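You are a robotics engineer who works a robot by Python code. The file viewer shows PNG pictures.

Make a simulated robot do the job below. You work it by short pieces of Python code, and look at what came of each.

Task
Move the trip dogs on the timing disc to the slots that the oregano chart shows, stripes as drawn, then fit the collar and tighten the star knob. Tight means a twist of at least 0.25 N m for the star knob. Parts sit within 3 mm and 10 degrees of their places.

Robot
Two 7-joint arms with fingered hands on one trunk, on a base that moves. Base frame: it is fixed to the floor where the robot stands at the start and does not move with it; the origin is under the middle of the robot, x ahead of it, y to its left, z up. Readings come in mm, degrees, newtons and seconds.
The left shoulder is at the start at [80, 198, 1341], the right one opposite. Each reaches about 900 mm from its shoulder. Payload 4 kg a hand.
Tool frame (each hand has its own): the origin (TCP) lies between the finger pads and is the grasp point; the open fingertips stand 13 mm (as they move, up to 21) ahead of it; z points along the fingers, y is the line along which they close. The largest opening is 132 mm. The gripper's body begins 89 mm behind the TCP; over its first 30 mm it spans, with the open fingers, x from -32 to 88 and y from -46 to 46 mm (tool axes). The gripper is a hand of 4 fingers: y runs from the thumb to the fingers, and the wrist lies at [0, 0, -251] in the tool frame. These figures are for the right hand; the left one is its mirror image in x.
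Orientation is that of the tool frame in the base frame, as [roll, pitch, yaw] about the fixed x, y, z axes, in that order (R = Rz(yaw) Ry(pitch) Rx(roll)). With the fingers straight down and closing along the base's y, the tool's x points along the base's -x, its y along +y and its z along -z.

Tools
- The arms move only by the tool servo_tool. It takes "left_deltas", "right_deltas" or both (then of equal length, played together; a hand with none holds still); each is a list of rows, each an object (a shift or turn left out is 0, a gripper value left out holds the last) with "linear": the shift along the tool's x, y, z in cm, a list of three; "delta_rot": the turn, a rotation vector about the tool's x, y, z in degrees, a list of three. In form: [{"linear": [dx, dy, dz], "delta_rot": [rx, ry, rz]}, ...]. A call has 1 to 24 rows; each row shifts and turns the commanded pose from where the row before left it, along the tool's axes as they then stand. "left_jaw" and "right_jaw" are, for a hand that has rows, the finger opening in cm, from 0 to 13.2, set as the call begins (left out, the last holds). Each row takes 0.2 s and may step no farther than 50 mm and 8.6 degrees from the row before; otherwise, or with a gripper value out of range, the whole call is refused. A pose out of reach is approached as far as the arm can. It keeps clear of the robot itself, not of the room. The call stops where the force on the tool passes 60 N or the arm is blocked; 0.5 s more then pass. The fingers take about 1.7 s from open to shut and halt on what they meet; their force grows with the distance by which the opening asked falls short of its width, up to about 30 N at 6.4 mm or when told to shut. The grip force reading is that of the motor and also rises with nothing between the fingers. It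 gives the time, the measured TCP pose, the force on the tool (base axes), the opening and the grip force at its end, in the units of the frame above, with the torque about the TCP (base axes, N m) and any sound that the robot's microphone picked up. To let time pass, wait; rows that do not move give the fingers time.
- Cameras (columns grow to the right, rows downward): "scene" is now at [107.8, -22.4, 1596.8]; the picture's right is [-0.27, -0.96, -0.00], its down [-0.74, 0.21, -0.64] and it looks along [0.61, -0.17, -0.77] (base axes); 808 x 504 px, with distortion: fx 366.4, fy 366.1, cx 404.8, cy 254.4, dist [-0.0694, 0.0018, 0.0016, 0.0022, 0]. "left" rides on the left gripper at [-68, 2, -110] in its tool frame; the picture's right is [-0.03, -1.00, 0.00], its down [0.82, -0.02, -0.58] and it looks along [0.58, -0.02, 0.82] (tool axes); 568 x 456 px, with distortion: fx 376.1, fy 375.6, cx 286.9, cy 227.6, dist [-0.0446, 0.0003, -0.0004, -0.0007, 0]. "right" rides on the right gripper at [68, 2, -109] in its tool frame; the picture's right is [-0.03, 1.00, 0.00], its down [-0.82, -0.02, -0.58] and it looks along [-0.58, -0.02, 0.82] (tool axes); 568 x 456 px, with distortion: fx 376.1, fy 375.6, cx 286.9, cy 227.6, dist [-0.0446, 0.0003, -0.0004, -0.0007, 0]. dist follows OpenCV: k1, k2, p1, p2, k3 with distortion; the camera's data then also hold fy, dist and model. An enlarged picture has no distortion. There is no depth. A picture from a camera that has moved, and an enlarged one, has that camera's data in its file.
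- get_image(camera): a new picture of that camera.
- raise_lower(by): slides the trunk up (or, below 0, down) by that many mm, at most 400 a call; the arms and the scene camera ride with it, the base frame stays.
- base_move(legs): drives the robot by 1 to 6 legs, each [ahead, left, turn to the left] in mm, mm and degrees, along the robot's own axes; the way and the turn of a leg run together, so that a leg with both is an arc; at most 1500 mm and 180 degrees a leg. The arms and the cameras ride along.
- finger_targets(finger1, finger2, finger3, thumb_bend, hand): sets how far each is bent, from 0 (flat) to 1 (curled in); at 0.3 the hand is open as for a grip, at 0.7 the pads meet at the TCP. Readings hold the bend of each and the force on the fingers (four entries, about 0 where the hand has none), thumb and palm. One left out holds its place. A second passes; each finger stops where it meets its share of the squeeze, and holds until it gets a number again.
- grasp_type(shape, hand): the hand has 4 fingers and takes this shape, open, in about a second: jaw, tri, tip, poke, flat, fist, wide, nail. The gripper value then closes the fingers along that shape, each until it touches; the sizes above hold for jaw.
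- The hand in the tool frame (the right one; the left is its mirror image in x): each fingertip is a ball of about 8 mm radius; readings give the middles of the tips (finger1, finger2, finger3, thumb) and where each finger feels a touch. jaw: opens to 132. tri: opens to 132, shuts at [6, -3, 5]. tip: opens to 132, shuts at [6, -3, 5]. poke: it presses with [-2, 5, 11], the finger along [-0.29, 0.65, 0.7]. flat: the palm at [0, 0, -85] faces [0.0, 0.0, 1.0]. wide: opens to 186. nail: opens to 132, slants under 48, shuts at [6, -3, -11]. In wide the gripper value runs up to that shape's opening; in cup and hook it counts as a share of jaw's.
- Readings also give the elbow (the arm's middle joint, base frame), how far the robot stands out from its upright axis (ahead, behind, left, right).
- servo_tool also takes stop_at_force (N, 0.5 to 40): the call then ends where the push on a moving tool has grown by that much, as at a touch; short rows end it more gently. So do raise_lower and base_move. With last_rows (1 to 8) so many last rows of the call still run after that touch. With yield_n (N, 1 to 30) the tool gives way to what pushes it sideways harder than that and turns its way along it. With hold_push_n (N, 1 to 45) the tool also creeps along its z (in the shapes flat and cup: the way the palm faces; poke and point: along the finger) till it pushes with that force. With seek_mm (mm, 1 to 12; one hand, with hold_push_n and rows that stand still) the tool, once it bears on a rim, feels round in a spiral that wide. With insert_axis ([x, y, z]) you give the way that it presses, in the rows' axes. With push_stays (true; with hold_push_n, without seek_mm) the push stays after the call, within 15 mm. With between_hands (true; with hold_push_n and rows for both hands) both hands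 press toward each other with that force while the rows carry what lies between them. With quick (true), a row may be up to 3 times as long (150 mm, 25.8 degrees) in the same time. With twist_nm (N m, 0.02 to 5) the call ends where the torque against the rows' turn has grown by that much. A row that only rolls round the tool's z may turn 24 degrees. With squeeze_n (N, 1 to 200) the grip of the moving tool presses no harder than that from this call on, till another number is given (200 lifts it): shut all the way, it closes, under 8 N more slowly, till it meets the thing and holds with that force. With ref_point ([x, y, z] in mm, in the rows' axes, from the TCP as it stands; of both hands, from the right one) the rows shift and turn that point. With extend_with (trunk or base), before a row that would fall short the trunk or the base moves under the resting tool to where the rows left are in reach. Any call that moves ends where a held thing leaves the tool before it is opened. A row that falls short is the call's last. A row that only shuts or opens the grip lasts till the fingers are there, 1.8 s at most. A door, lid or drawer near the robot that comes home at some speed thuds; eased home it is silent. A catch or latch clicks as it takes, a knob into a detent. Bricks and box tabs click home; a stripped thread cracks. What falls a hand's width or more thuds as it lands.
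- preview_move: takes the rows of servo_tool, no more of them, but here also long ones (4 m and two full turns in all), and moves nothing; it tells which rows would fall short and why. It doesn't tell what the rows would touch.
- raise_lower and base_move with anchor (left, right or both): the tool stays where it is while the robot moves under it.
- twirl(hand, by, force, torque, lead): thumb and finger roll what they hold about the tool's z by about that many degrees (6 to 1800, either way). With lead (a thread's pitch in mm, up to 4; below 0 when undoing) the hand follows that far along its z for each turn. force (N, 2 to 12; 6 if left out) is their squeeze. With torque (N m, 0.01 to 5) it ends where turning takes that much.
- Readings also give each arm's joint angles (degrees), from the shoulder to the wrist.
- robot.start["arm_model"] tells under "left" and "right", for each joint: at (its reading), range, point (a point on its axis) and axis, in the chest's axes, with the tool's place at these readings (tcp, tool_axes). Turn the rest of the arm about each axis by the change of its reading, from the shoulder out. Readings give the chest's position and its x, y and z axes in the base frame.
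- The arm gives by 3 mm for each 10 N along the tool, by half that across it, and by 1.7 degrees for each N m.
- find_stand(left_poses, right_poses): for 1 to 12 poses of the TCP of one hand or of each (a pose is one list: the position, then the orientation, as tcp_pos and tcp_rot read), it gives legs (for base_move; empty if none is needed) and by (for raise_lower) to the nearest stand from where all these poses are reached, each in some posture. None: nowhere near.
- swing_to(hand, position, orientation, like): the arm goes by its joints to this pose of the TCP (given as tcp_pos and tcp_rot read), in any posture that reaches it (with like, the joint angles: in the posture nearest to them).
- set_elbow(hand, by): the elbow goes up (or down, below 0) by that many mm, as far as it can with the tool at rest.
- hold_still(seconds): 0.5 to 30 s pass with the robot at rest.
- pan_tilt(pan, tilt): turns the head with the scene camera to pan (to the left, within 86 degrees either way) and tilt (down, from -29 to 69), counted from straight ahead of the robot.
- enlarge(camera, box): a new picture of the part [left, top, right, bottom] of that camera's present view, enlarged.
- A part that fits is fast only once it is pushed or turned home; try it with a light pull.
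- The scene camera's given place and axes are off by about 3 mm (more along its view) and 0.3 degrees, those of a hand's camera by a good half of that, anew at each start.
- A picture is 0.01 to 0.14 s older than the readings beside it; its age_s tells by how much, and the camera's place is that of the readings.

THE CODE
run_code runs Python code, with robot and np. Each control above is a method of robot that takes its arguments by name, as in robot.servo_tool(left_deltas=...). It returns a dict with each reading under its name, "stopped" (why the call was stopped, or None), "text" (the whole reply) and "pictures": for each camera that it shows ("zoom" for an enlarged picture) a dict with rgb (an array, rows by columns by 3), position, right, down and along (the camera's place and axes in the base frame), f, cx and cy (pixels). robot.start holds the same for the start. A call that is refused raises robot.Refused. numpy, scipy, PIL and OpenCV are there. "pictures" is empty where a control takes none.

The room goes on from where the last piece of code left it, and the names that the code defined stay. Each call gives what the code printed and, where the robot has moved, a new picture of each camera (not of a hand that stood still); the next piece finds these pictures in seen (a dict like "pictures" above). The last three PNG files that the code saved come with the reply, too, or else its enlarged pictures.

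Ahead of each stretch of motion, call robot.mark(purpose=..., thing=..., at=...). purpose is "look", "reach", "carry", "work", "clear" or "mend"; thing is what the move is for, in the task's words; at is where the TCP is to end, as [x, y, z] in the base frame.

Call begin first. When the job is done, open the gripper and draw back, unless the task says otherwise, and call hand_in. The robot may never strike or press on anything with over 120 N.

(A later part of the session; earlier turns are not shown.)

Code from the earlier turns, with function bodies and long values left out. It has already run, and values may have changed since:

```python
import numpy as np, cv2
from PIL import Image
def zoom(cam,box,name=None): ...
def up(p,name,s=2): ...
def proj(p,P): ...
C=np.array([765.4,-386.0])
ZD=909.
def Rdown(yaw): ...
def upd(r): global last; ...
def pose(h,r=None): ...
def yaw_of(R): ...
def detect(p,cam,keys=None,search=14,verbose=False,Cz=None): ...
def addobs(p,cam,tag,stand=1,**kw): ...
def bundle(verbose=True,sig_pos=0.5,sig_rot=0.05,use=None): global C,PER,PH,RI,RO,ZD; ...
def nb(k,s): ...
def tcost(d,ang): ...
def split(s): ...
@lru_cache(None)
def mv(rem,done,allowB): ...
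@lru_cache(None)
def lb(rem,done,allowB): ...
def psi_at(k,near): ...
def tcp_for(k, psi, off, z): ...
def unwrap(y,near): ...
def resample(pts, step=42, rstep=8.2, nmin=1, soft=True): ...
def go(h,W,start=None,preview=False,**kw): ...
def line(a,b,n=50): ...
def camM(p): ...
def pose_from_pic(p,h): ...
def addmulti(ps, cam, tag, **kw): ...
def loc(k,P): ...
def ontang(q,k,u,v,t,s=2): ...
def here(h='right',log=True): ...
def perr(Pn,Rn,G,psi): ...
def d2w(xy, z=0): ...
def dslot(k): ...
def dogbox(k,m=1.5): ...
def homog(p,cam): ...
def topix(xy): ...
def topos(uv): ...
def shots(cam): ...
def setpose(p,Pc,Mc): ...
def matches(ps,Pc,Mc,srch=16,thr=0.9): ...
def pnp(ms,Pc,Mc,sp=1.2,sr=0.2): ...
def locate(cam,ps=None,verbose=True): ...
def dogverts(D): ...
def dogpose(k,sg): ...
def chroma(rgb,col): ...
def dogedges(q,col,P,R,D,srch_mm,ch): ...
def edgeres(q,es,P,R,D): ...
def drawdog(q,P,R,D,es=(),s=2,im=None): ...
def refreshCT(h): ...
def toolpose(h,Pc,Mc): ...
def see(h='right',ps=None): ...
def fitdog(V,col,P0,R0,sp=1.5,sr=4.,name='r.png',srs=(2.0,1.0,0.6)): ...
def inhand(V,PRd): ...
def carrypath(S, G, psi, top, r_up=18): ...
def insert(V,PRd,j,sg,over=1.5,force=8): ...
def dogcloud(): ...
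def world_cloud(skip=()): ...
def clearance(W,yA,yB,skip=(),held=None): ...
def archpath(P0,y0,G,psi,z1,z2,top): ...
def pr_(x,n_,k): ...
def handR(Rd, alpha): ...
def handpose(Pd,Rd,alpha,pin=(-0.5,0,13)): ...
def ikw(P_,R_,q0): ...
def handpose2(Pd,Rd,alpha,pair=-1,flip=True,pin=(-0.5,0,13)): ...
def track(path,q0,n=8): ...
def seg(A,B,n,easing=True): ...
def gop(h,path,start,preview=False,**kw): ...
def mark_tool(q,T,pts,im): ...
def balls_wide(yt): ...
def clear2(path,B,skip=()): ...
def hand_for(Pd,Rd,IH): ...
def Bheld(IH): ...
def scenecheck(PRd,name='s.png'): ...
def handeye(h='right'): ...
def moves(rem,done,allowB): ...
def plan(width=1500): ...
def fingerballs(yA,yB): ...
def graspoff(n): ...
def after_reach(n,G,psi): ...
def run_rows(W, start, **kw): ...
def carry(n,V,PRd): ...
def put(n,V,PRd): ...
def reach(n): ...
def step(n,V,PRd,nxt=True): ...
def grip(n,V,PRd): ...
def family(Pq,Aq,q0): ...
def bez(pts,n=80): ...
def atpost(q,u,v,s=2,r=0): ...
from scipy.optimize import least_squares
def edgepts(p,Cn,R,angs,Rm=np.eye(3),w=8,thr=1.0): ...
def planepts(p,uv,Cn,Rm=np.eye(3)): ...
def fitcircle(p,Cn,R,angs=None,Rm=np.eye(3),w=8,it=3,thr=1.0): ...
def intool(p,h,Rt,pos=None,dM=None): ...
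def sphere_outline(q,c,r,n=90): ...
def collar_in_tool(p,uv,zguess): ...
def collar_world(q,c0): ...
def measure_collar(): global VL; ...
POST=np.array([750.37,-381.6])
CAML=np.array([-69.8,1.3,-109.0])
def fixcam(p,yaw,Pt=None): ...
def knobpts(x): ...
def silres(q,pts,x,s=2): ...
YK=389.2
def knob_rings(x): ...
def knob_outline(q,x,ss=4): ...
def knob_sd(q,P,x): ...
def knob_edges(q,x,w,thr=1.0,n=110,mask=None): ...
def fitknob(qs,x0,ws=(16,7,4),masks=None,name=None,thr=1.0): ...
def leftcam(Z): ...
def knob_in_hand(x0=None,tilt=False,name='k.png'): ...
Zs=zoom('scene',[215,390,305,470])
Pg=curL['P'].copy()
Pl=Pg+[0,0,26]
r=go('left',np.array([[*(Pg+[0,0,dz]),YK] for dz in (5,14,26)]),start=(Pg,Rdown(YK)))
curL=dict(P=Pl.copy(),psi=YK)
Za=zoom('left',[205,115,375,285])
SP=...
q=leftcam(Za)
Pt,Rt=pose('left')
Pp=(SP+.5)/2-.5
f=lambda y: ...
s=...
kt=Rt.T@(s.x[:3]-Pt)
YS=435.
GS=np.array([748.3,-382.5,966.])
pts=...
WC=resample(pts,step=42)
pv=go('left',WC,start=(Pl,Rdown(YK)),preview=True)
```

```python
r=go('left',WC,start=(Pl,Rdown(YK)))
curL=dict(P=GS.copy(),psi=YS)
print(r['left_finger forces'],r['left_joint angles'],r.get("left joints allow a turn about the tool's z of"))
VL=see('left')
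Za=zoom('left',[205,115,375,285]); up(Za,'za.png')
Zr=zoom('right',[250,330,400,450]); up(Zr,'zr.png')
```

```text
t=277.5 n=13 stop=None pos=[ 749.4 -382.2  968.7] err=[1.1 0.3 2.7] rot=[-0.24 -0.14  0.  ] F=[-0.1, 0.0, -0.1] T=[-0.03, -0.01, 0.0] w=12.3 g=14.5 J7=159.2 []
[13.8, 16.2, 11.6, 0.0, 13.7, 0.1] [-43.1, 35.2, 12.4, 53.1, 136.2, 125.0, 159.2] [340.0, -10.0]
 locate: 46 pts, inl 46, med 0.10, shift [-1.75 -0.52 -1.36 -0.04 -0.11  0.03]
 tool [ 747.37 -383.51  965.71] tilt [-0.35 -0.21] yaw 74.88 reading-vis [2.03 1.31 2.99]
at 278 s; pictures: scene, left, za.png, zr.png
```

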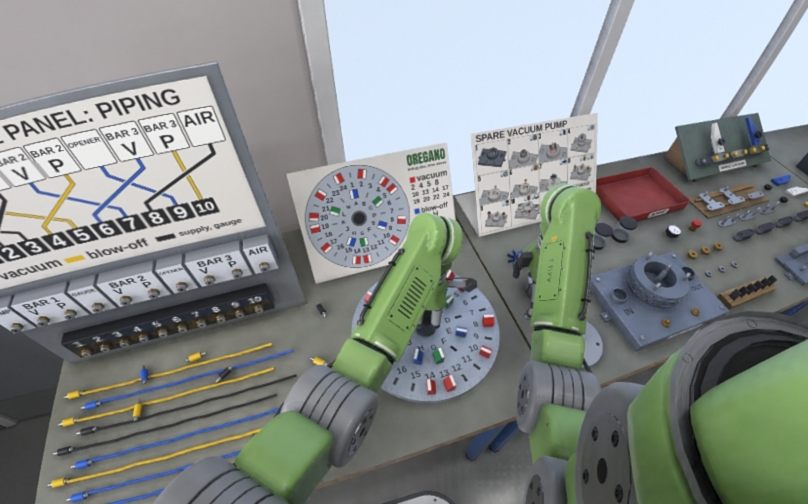

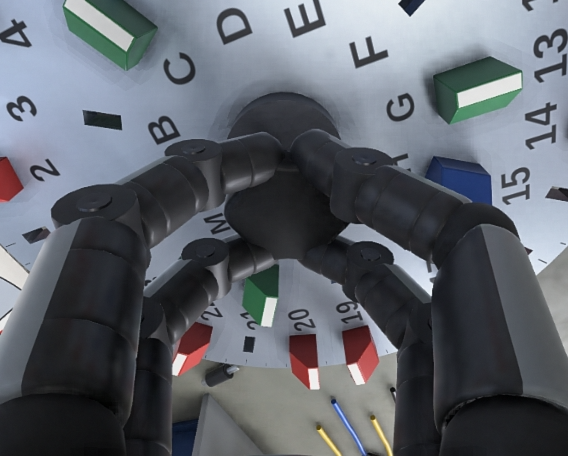

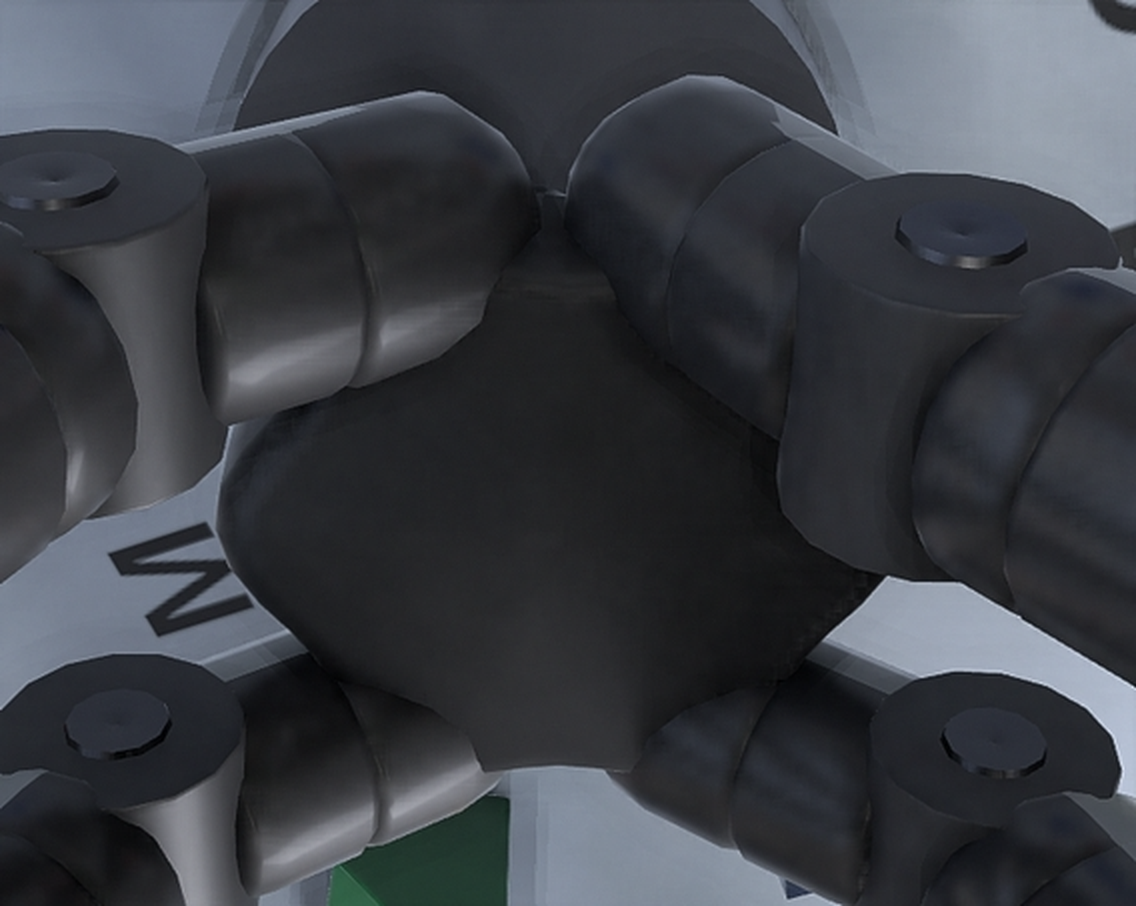

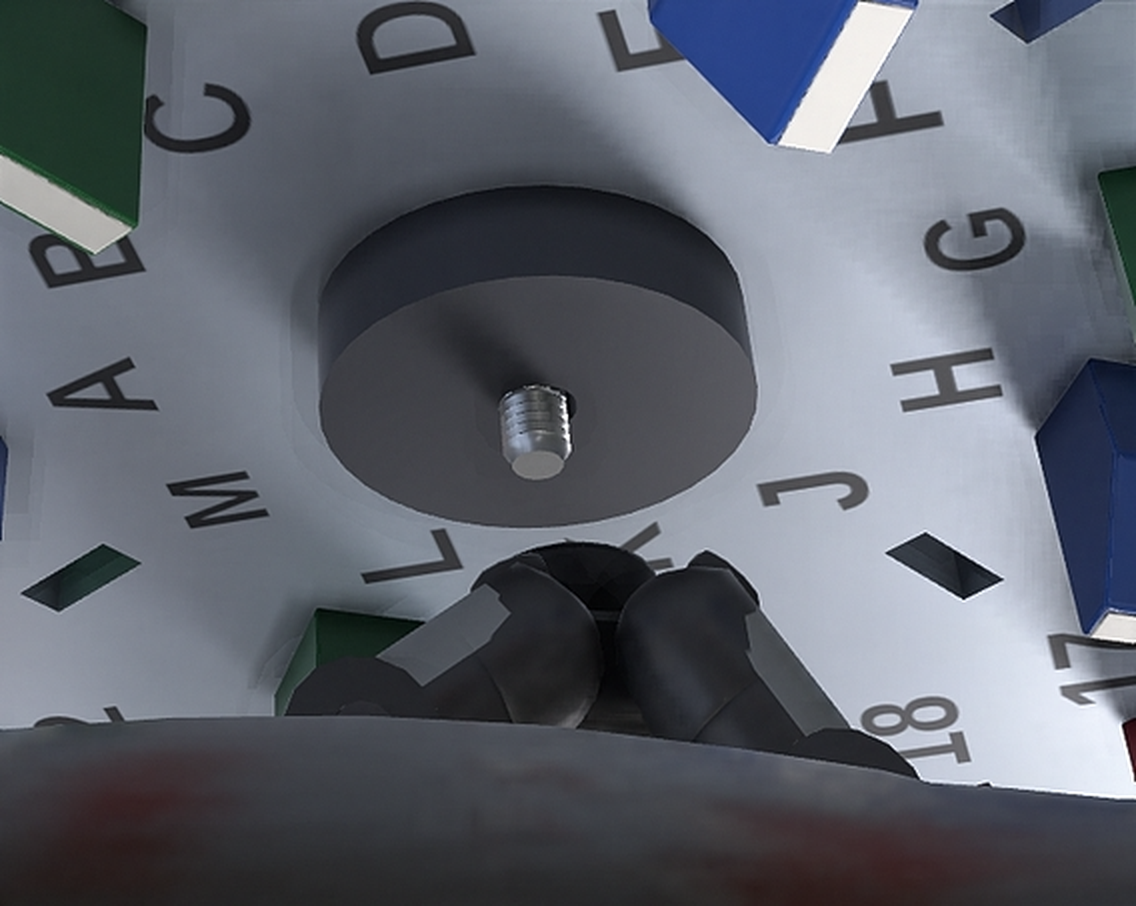

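```python
SP=np.array([(548,195),(560,197),(231,428),(220,470),(216,515),(225,557),(248,592),(290,634),(490,771),(520,766),(560,765),(600,769),(625,772),(815,648),(850,611),(884,578)],float)
q=setpose(Za,VL['Pc'],VL['Mc']); Pt,Rt=pose('left'); Pp=(SP+.5)/2-.5
Tv=VL['Pc']-VL['T'][1]@CAML
f=lambda y:knob_sd(q,Pp,y)
s=least_squares(f,np.r_[Tv+Rt@[0,0,-4.],yaw_of(Rt)-90],jac=lambda y:np.array([(f(y+e)-f(y-e))/0.1 for e in np.eye(len(y))*0.05]).T)
xk=s.x; print('knob',xk,'offset',xk[:2]-POST,'in tool',VL['T'][1].T@(xk[:3]-Tv),'hub bottom over disc',xk[2]-24-ZD,s.fun.round(2))
Vr=see('right')
Zr2=zoom('right',[295,385,365,435]); up(Zr2,'zr2.png')
qr=setpose(Zr2,Vr['Pc'],Vr['Mc'])
im=np.array(Image.open('zr2.png')); im=np.clip(im.astype(float)*2.0,0,255).astype(np.uint8)
t=np.radians(np.arange(0,360,6))
for rr_,col in ((10,(255,255,0)),(12,(255,0,0))):
    for u,v in proj(qr,np.c_[xk[0]+rr_*np.cos(t),xk[1]+rr_*np.sin(t),np.full(len(t),xk[2]-24)]): cv2.circle(im,(int(u*2+1),int(v*2+1)),2,col,-1)
Image.fromarray(im).save('zr2.png')
```

```text
knob [ 747.93 -380.77  970.25  -14.26] offset [-2.44  0.83] in tool [ 0.97 -0.85 -3.56] hub bottom over disc 34.066265237305174 [-0.02  0.07 -0.12 -0.09  0.18  0.08 -0.01 -0.12 -0.04  0.04 -0.01  0.01  0.05 -0.14  0.14 -0.03]
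 locate: 53 pts, inl 53, med 0.09, shift [-0.09  0.26 -2.03 -0.05 -0.04  0.1 ]
 tool [ 743.08 -613.72 1000.82] tilt [-0.02  0.12] yaw 261.96 reading-vis [-0.98  0.12  0.58]
at 278 s; pictures: zr2.png
```

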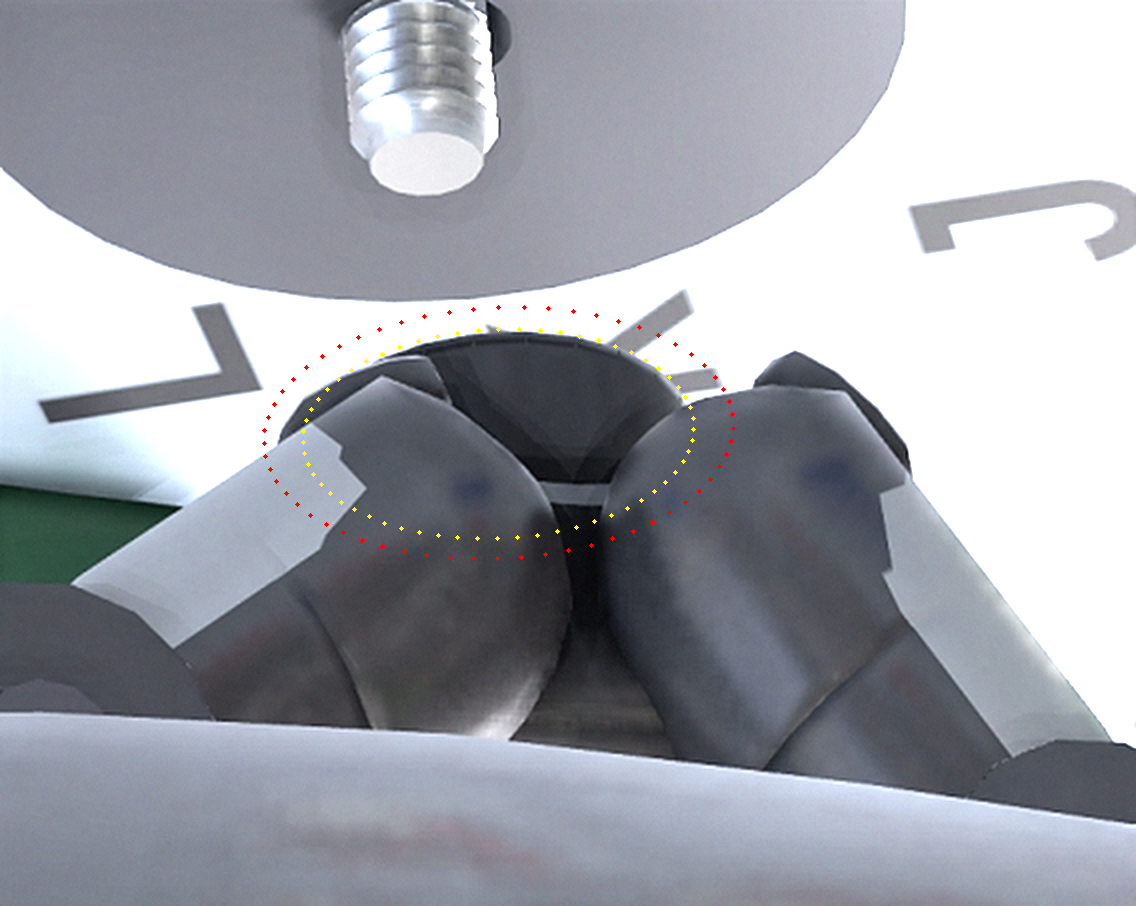

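```python
G2=GS+[2.45,-0.85,-11.0]
r=go('left',np.array([[G2[0]-0.4,G2[1]+0.1,GS[2]-6,YS],[*G2,YS]]),start=(GS,Rdown(YS)))
curL=dict(P=G2.copy(),psi=YS)
def knob_meas(kt=np.array([0.97,-0.85,-3.56])):
    global VL,Tv
    VL=see('left'); Tv=VL['Pc']-VL['T'][1]@CAML
    kw=Tv+VL['T'][1]@kt; print('hand centre off',Tv[:2]-POST,'knob off',kw[:2]-POST,'hub bottom over disc',round(kw[2]-24-ZD,2))
    return kw
kw=knob_meas()
Za=zoom('left',[205,115,375,285]); up(Za,'za.png')
Zr2=zoom('right',[290,365,370,429]); up(Zr2,'zr2.png')
```

```text
t=278.6 n=2 stop=None pos=[ 752.5 -382.3  956.3] err=[1.75 1.05 1.3 ] rot=[-0.27 -0.24  0.  ] F=[-0.4, -0.8, -0.5] T=[0.01, 0.02, -0.04] w=12.2 g=14.6 J7=160.1 []
 locate: 37 pts, inl 37, med 0.11, shift [-1.12 -0.15 -1.99  0.08 -0.15 -0.12]
 tool [ 750.99 -384.28  954.17] tilt [-0.36 -0.25] yaw 74.86 reading-vis [1.51 1.98 2.13]
hand centre off [ 1.76 -1.12] knob off [1.18 0.06] hub bottom over disc 22.53
at 279 s; pictures: scene, left, za.png, zr2.png
```

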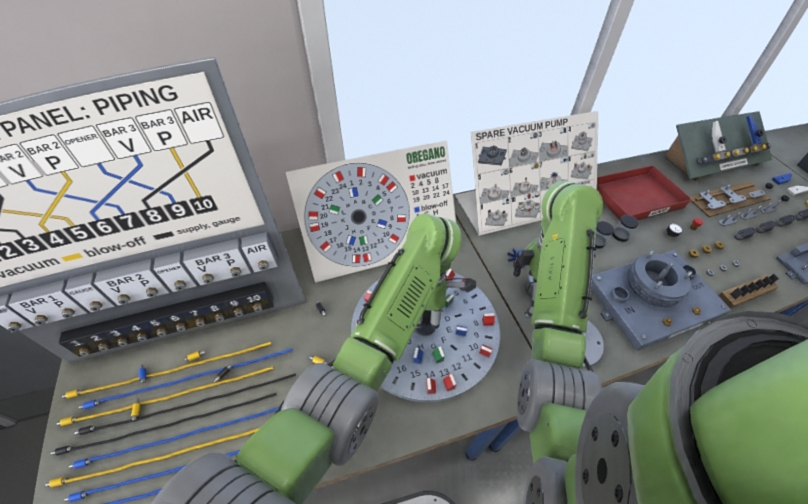

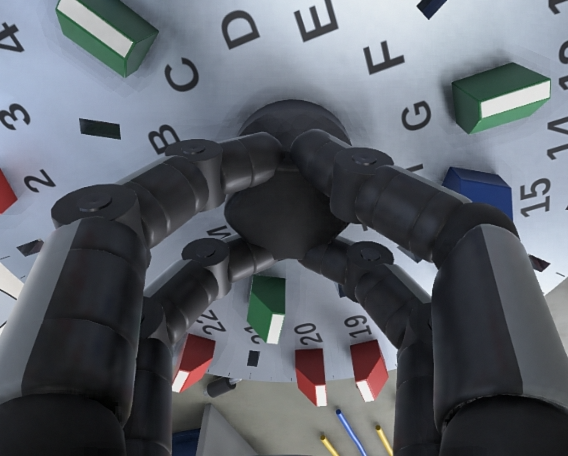

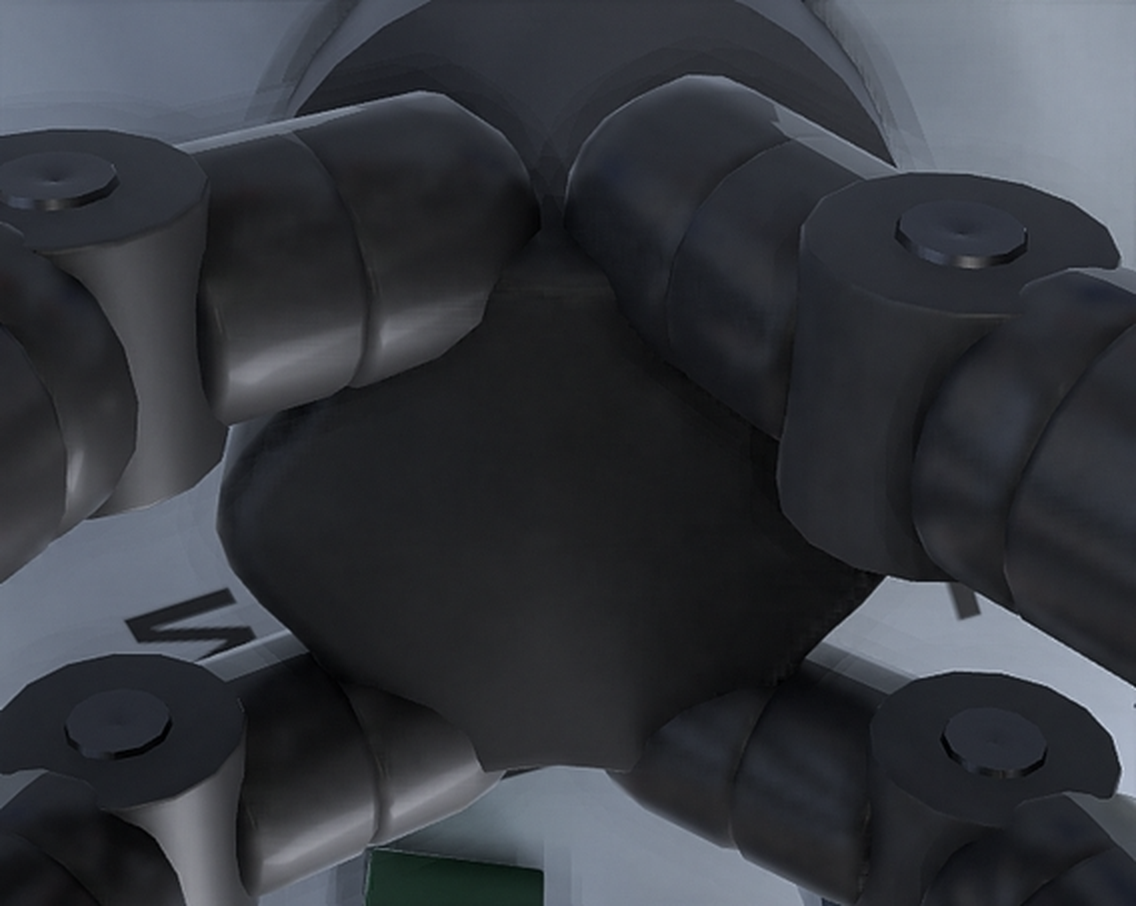

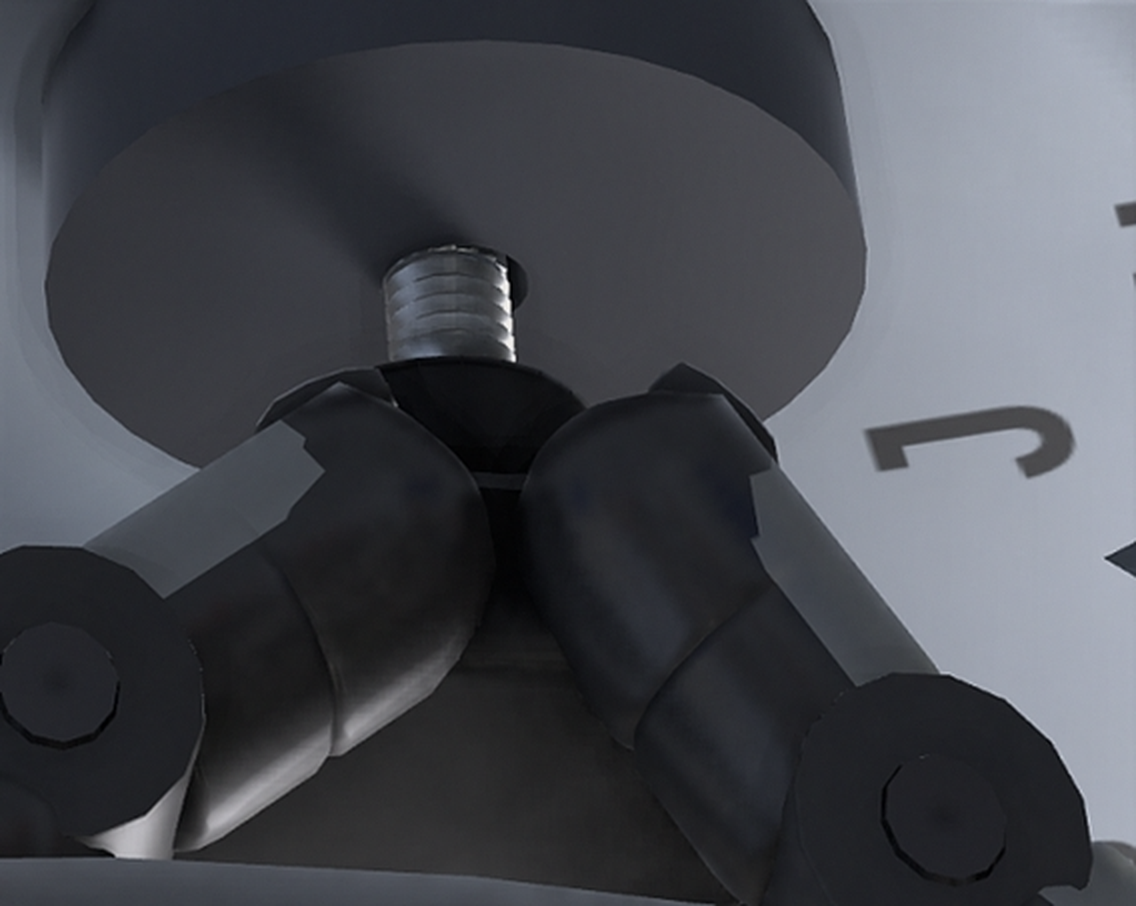

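```python
xy=G2[:2]+[-1.05,-0.05]
zs=G2[2]-np.cumsum([1.0,1.2,1.0,1.0,1.0,1.0,1.0,1.0,0.8])
WD=np.array([[*xy,z,YS] for z in zs])
r=go('left',WD,start=(G2,Rdown(YS)),stop_at_force=3.0)
print(r['left_finger forces'],r.get('left_touch')); print([l for l in r['text'].split('\n') if not l.startswith(('left_','right_','chest','head','stands','robot x','trunk'))])
kw=knob_meas()
Za=zoom('left',[205,115,375,285]); up(Za,'za.png')
Zr2=zoom('right',[290,365,370,429]); up(Zr2,'zr2.png')
```

```text
t=280.6 n=9 stop=stopped in row 7 (left hand): the force on the tool changed by as much as was asked; the commanded pose now lies on the row's line, as far along as the tool got pos=[ 750.8 -382.2  951.4] err=[1.1 1.2 5.4] rot=[-0.24 -0.14  0.  ] F=[1.3, -0.4, 1.2] T=[0.02, 0.0, -0.01] w=11.8 g=14.8 J7=160.8 []
[15.9, 17.8, 12.1, 0.0, 14.0, 0.1] [[-16.9, 8.2, 3.4], [16.3, 8.4, 3.1], [17.2, -9.8, 2.5], [-18.4, -7.5, 3.0]]
['t: 280.6', "left joints allow a turn about the tool's z of: [340.0, -10.0]", 'stops so far: 1', "stopped in row 7 (left hand): the force on the tool changed by as much as was asked; the commanded pose now lies on the row's line, as far along as the tool got"]
 locate: 37 pts, inl 37, med 0.12, shift [-0.73 -1.06 -2.2   0.02 -0.04 -0.1 ]
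 tool [ 749.56 -384.29  948.45] tilt [-0.36 -0.24] yaw 74.85 reading-vis [1.24 2.09 2.95]
hand centre off [ 0.34 -1.13] knob off [-0.25  0.05] hub bottom over disc 16.81
at 281 s; pictures: scene, left, za.png, zr2.png
```

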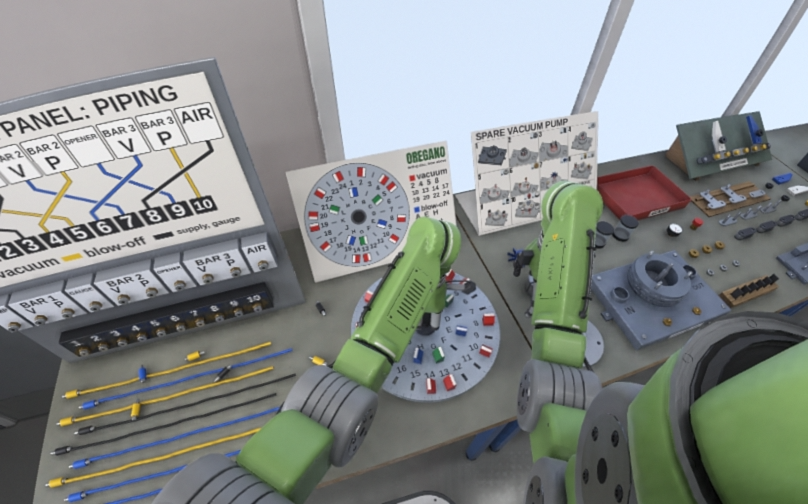

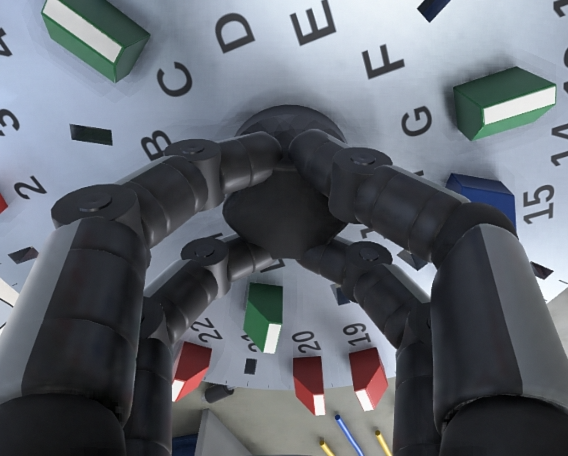

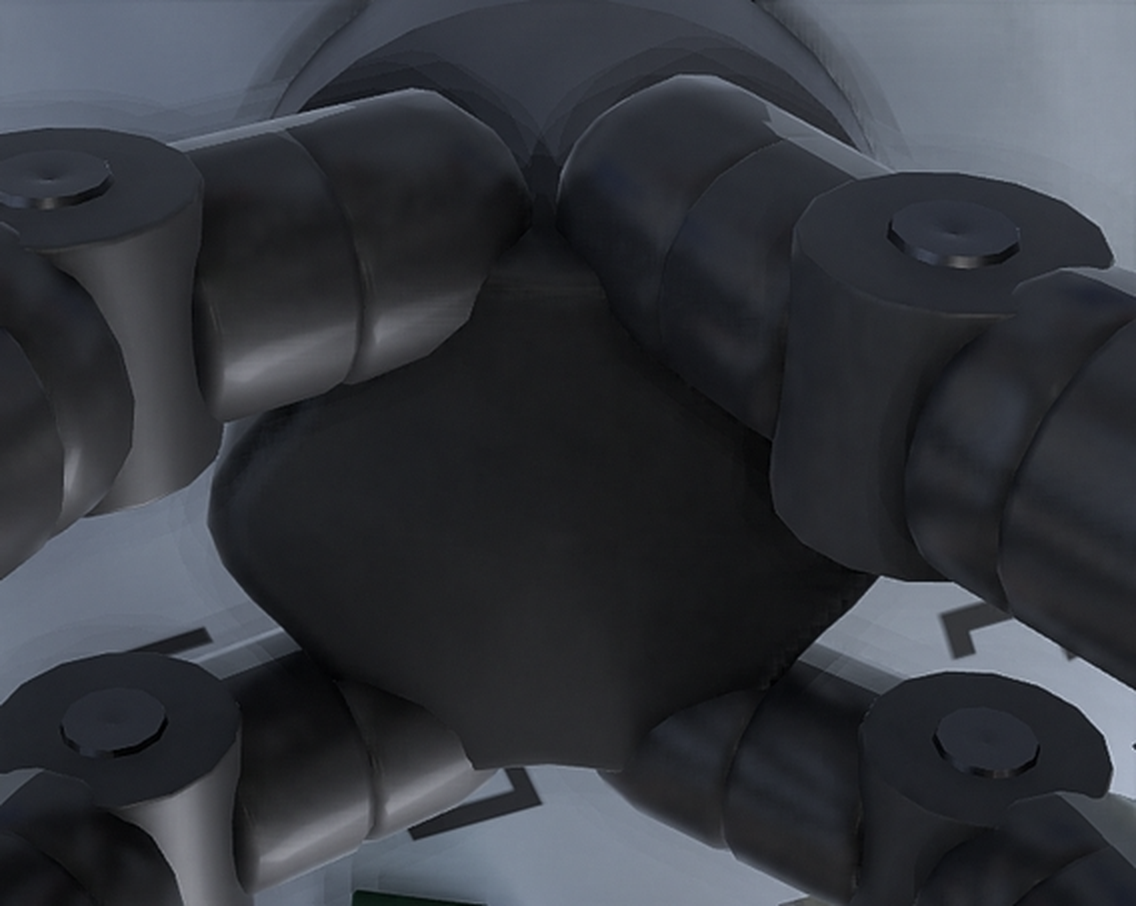

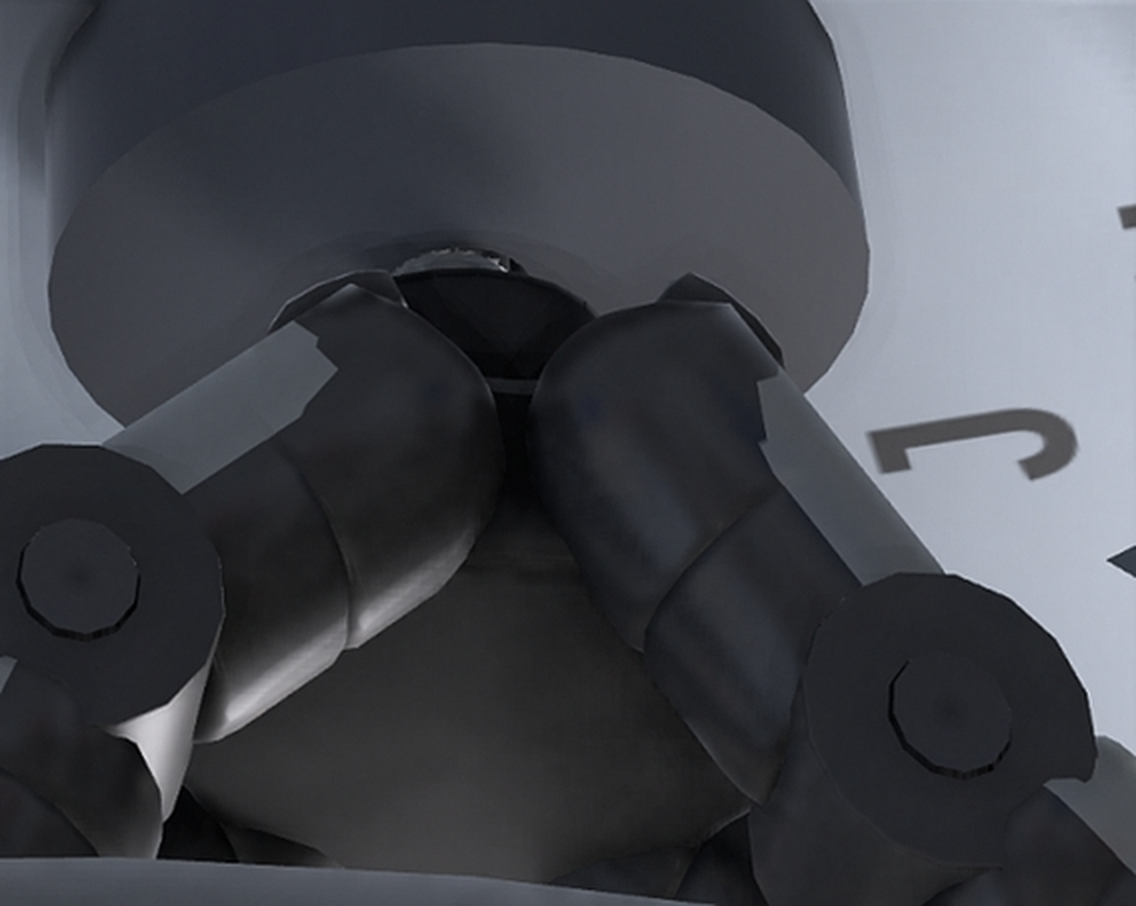

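```python
robot.mark(purpose='work',thing='star knob',at=[750.5,-382.0,946.0])
def turnrows(tot,mx=22.,soft=True,dz=0):
    sg=np.sign(tot); T=abs(tot); n=int(np.ceil(T/mx+(1 if soft else 0))); w=np.ones(n)
    if soft and n>3: w[0]=w[-1]=0.5
    w=w/w.sum()
    return [dict(delta_rot=[0,0,float(sg*T*k)],**({'linear':[0,0,float(dz*k/10)]} if dz else {})) for k in w]
def rep(r):
    print('t',r['t'],'stop',r['stopped'],'pos',r['left_tcp_pos'],'rot',r['left_tcp_rot'],'F',r['left_force'],'T',r['left_ft_torque'],'w',r['left_width'],'g',r['left_grasp_force'],'ff',r['left_finger forces'],'J7',r['left_joint angles'][6])
    ex=[l for l in r['text'].split('\n') if not l.startswith(('left_','right_','chest','head','stands','robot x','trunk','t:','stops so'))]
    if ex: print('   ',ex)
r=upd(robot.servo_tool(left_deltas=turnrows(320,21),hold_push_n=3,twist_nm=0.15)); rep(r)
kw=knob_meas()
Za=zoom('left',[205,115,375,285]); up(Za,'za.png')
Zr2=zoom('right',[290,365,370,429]); up(Zr2,'zr2.png')
```

```text
t 284.4 stop None pos [751.9, -382.6, 949.3] rot [180.0, 0.1, 114.7] F [0.4, 2.9, 1.7] T [-0.01, -0.04, 0.04] w 11.2 g 15.0 ff [15.7, 20.2, 13.0, 0.1, 14.6, 0.0] J7 -152.8
    ["left joints allow a turn about the tool's z of: [20.0, -330.0]"]
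 locate: 35 pts, inl 34, med 0.09, shift [-0.24 -0.72 -2.52  0.03 -0.05 -0.03]
 tool [ 751.4  -384.34  947.24] tilt [-0.04 -0.19] yaw 114.69 reading-vis [0.5  1.74 2.06]
hand centre off [ 0.91 -0.82] knob off [-0.28 -0.29] hub bottom over disc 15.61
at 284 s; pictures: scene, left, za.png, zr2.png
```

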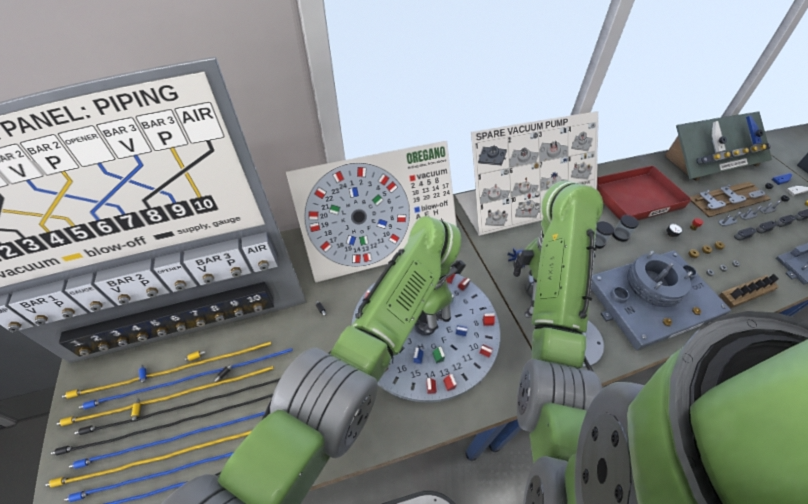

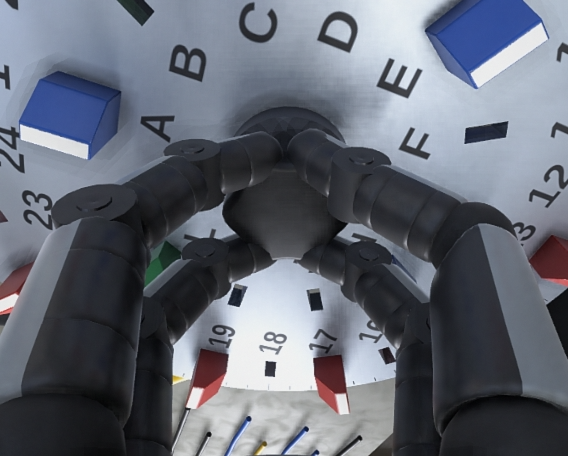

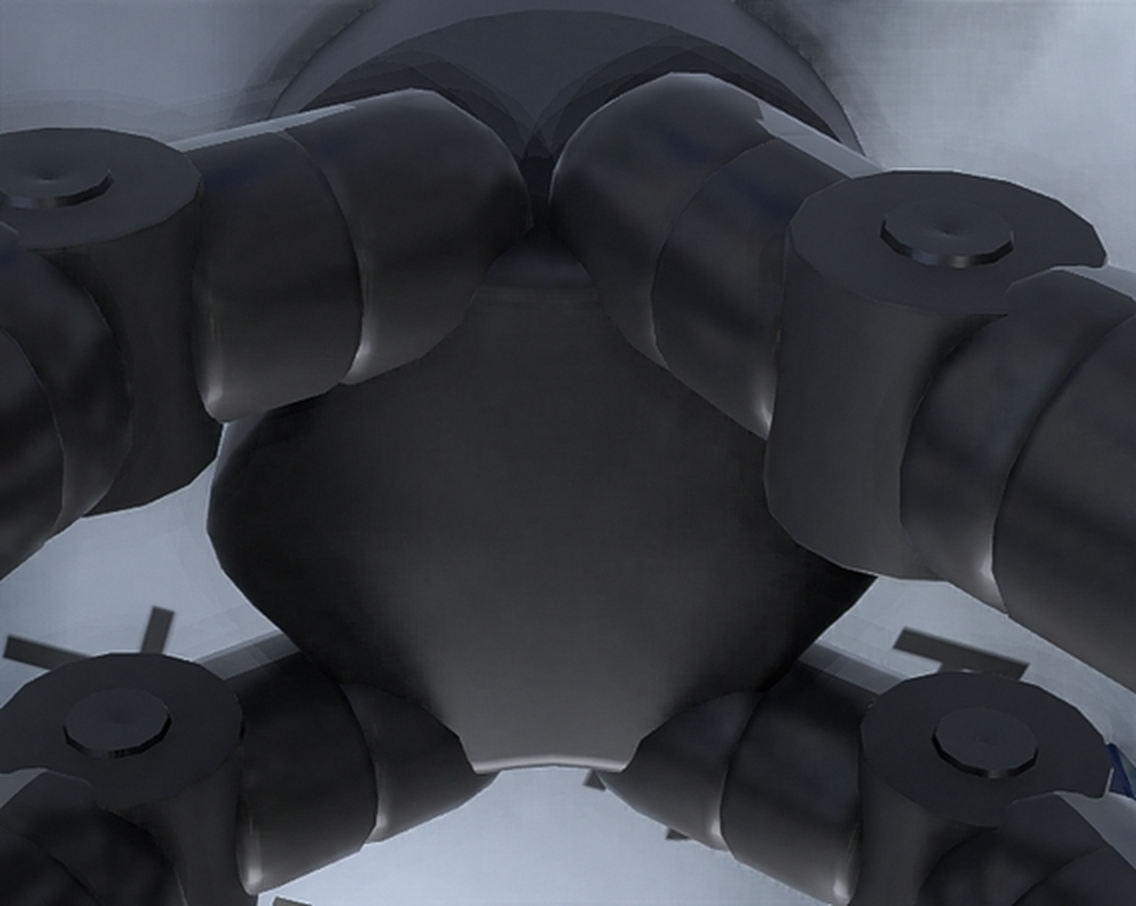

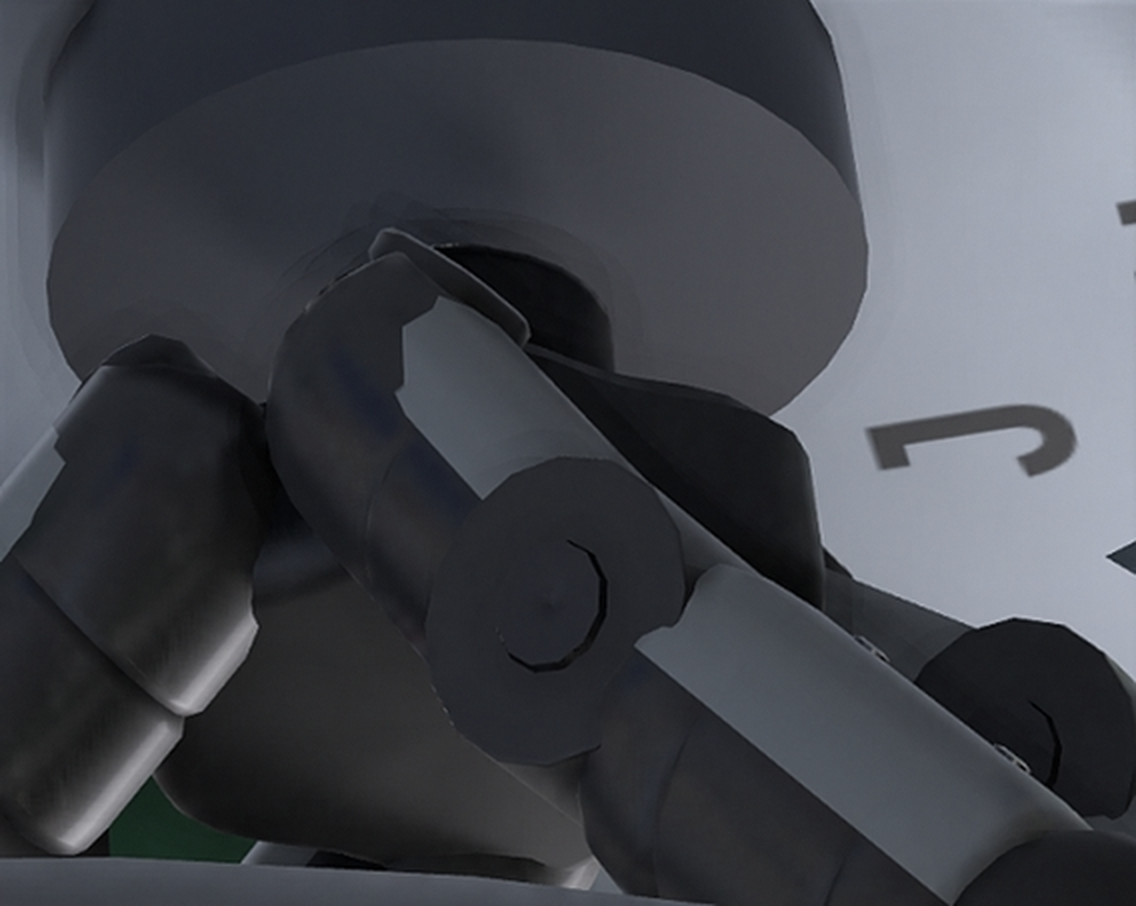

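```python
def windback(deg=300,dz=0):
    r=upd(robot.servo_tool(left_deltas=[{}]+turnrows(-deg,23.9,dz=dz),left_jaw=4.6)); rep(r); return r
def knob_free(name='k.png'):
    global VL,Tv
    VL=see('left'); Tv=VL['Pc']-VL['T'][1]@CAML
    Z=zoom('left',[200,135,380,285]); q=setpose(Z,VL['Pc'],VL['Mc'])
    qr=setpose(zoom('right',[280,360,380,432]),Vr['Pc'],Vr['Mc'])
    x0=np.r_[POST,Tv[2]+3.6,yaw_of(VL['T'][1])-90]
    x,n,m=fitknob([q],x0,name=name,ws=(14,6,4),thr=0.6)
    print('knob',x[:2]-POST,'hub bottom over disc',round(x[2]-24-ZD,2),'lobe vs closing axis',round((x[3]-(yaw_of(VL['T'][1])-90)+30)%60-30,2),'in tool',VL['T'][1].T@(x[:3]-Tv),'hand centre off',Tv[:2]-POST,n,m)
    return x
r=windback()
x=knob_free()
Zr2=zoom('right',[290,365,370,429]); up(Zr2,'zr2.png')
```

```text
t 288.6 stop None pos [751.5, -383.1, 948.9] rot [179.8, 0.1, 55.1] F [-0.9, -0.4, -0.7] T [0.0, 0.04, 0.01] w 46.6 g 0.0 ff [0.0, 0.0, 0.1, 0.1, 0.0, 0.0] J7 141.1
    ["left joints allow a turn about the tool's z of: [320.0, -30.0]"]
 locate: 38 pts, inl 38, med 0.09, shift [-1.23 -0.93 -1.93  0.11  0.07 -0.12]
 tool [ 748.67 -383.6   946.63] tilt [-0.22  0.03] yaw 55.0 reading-vis [2.83 0.5  2.27]
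knob [ 0.06 -0.22] hub bottom over disc 15.69 lobe vs closing axis 0.76 in tool [ 0.64 -0.27 -4.25] hand centre off [-0.09 -0.92] 109 0.03
at 289 s; pictures: scene, left, k.png, zr2.png
```

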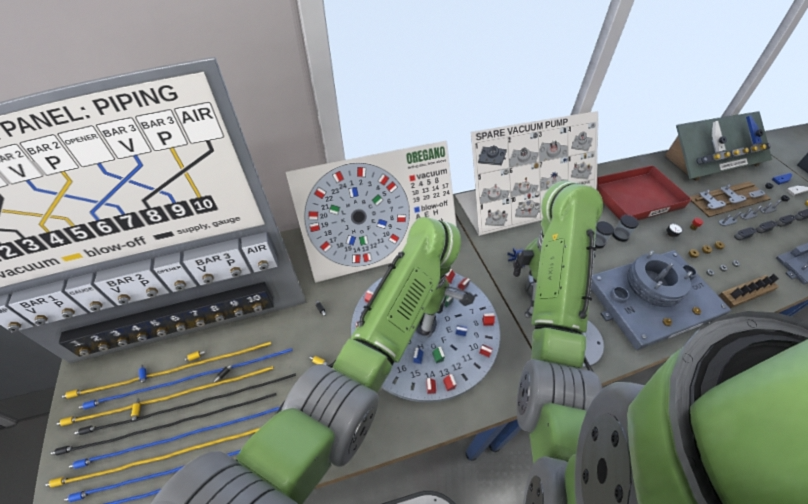

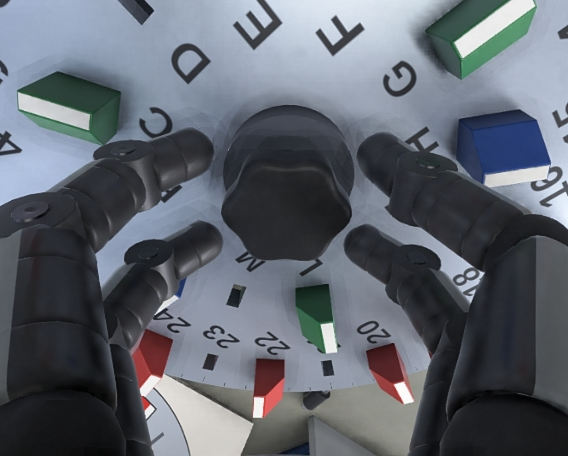

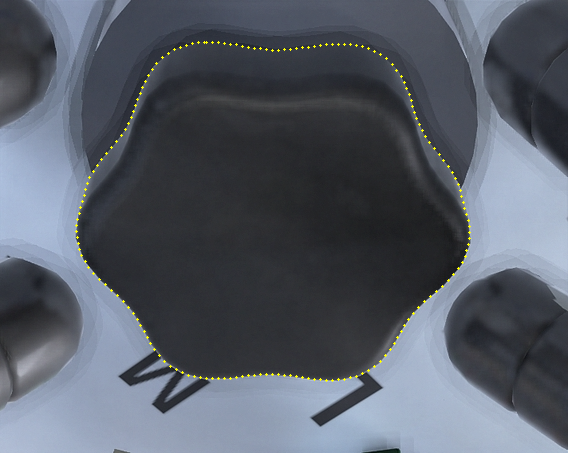

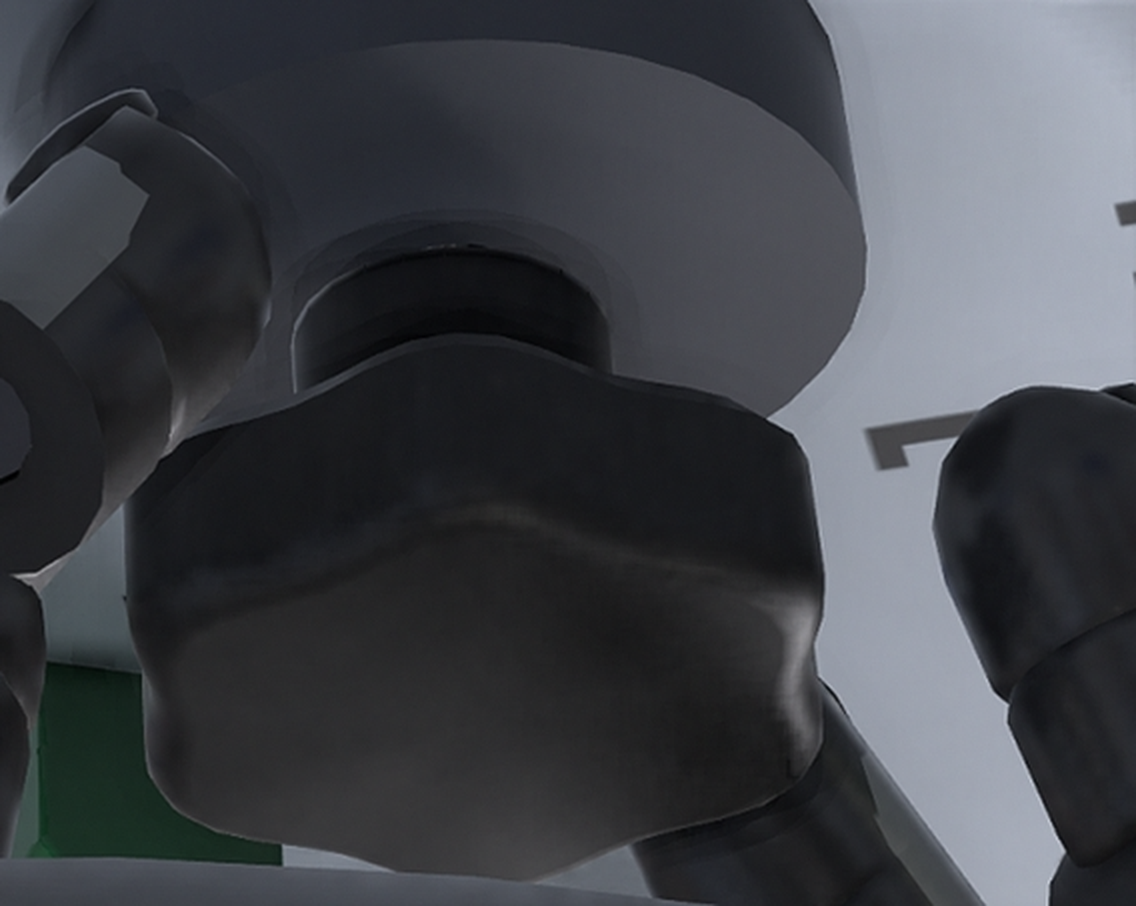

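```python
def stroke(deg=300,mx=23.9,tw=0.15,sq=12,pre=None):
    rows=[{}]+([{'linear':(np.array(pre)/10).tolist()}] if pre is not None else [{}])+turnrows(deg,mx,dz=1.25*deg/360)
    r=upd(robot.servo_tool(left_deltas=rows,left_jaw=0,squeeze_n=sq,twist_nm=tw)); rep(r); return r
r=stroke(300,pre=[0,0,-0.5])
Za=zoom('left',[205,115,375,285]); up(Za,'za.png')
if r['stopped'] is None and abs(r['left_ft_torque'][2])<0.1:
    r=windback()
    x=knob_free()
```

```text
t 293.1 stop None pos [750.1, -381.0, 948.1] rot [179.8, -0.2, 115.0] F [-3.8, 0.4, 4.1] T [0.02, 0.03, 0.02] w 6.5 g 12.3 ff [9.9, 22.8, 10.5, 0.1, 22.7, 0.1] J7 -153.0
    ["left joints allow a turn about the tool's z of: [20.0, -330.0]"]
t 298.0 stop None pos [750.9, -381.7, 947.3] rot [179.7, -0.1, 55.3] F [0.1, 0.1, -0.8] T [-0.03, -0.02, 0.01] w 47.1 g 0.0 ff [0.0, 0.0, 0.0, 0.0, 0.0, 0.0] J7 142.0
    ["left joints allow a turn about the tool's z of: [320.0, -30.0]"]
 locate: 38 pts, inl 38, med 0.08, shift [-0.56  0.53 -1.3   0.13 -0.02 -0.03]
 tool [ 749.2  -383.4   945.63] tilt [-0.12 -0.22] yaw 55.22 reading-vis [1.7  1.7  1.67]
knob [ 0.07 -0.22] hub bottom over disc 14.69 lobe vs closing axis 3.81 in tool [ 0.21 -0.57 -4.25] hand centre off [ 0.43 -0.72] 109 0.034
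at 298 s; pictures: scene, za.png, k.png
```

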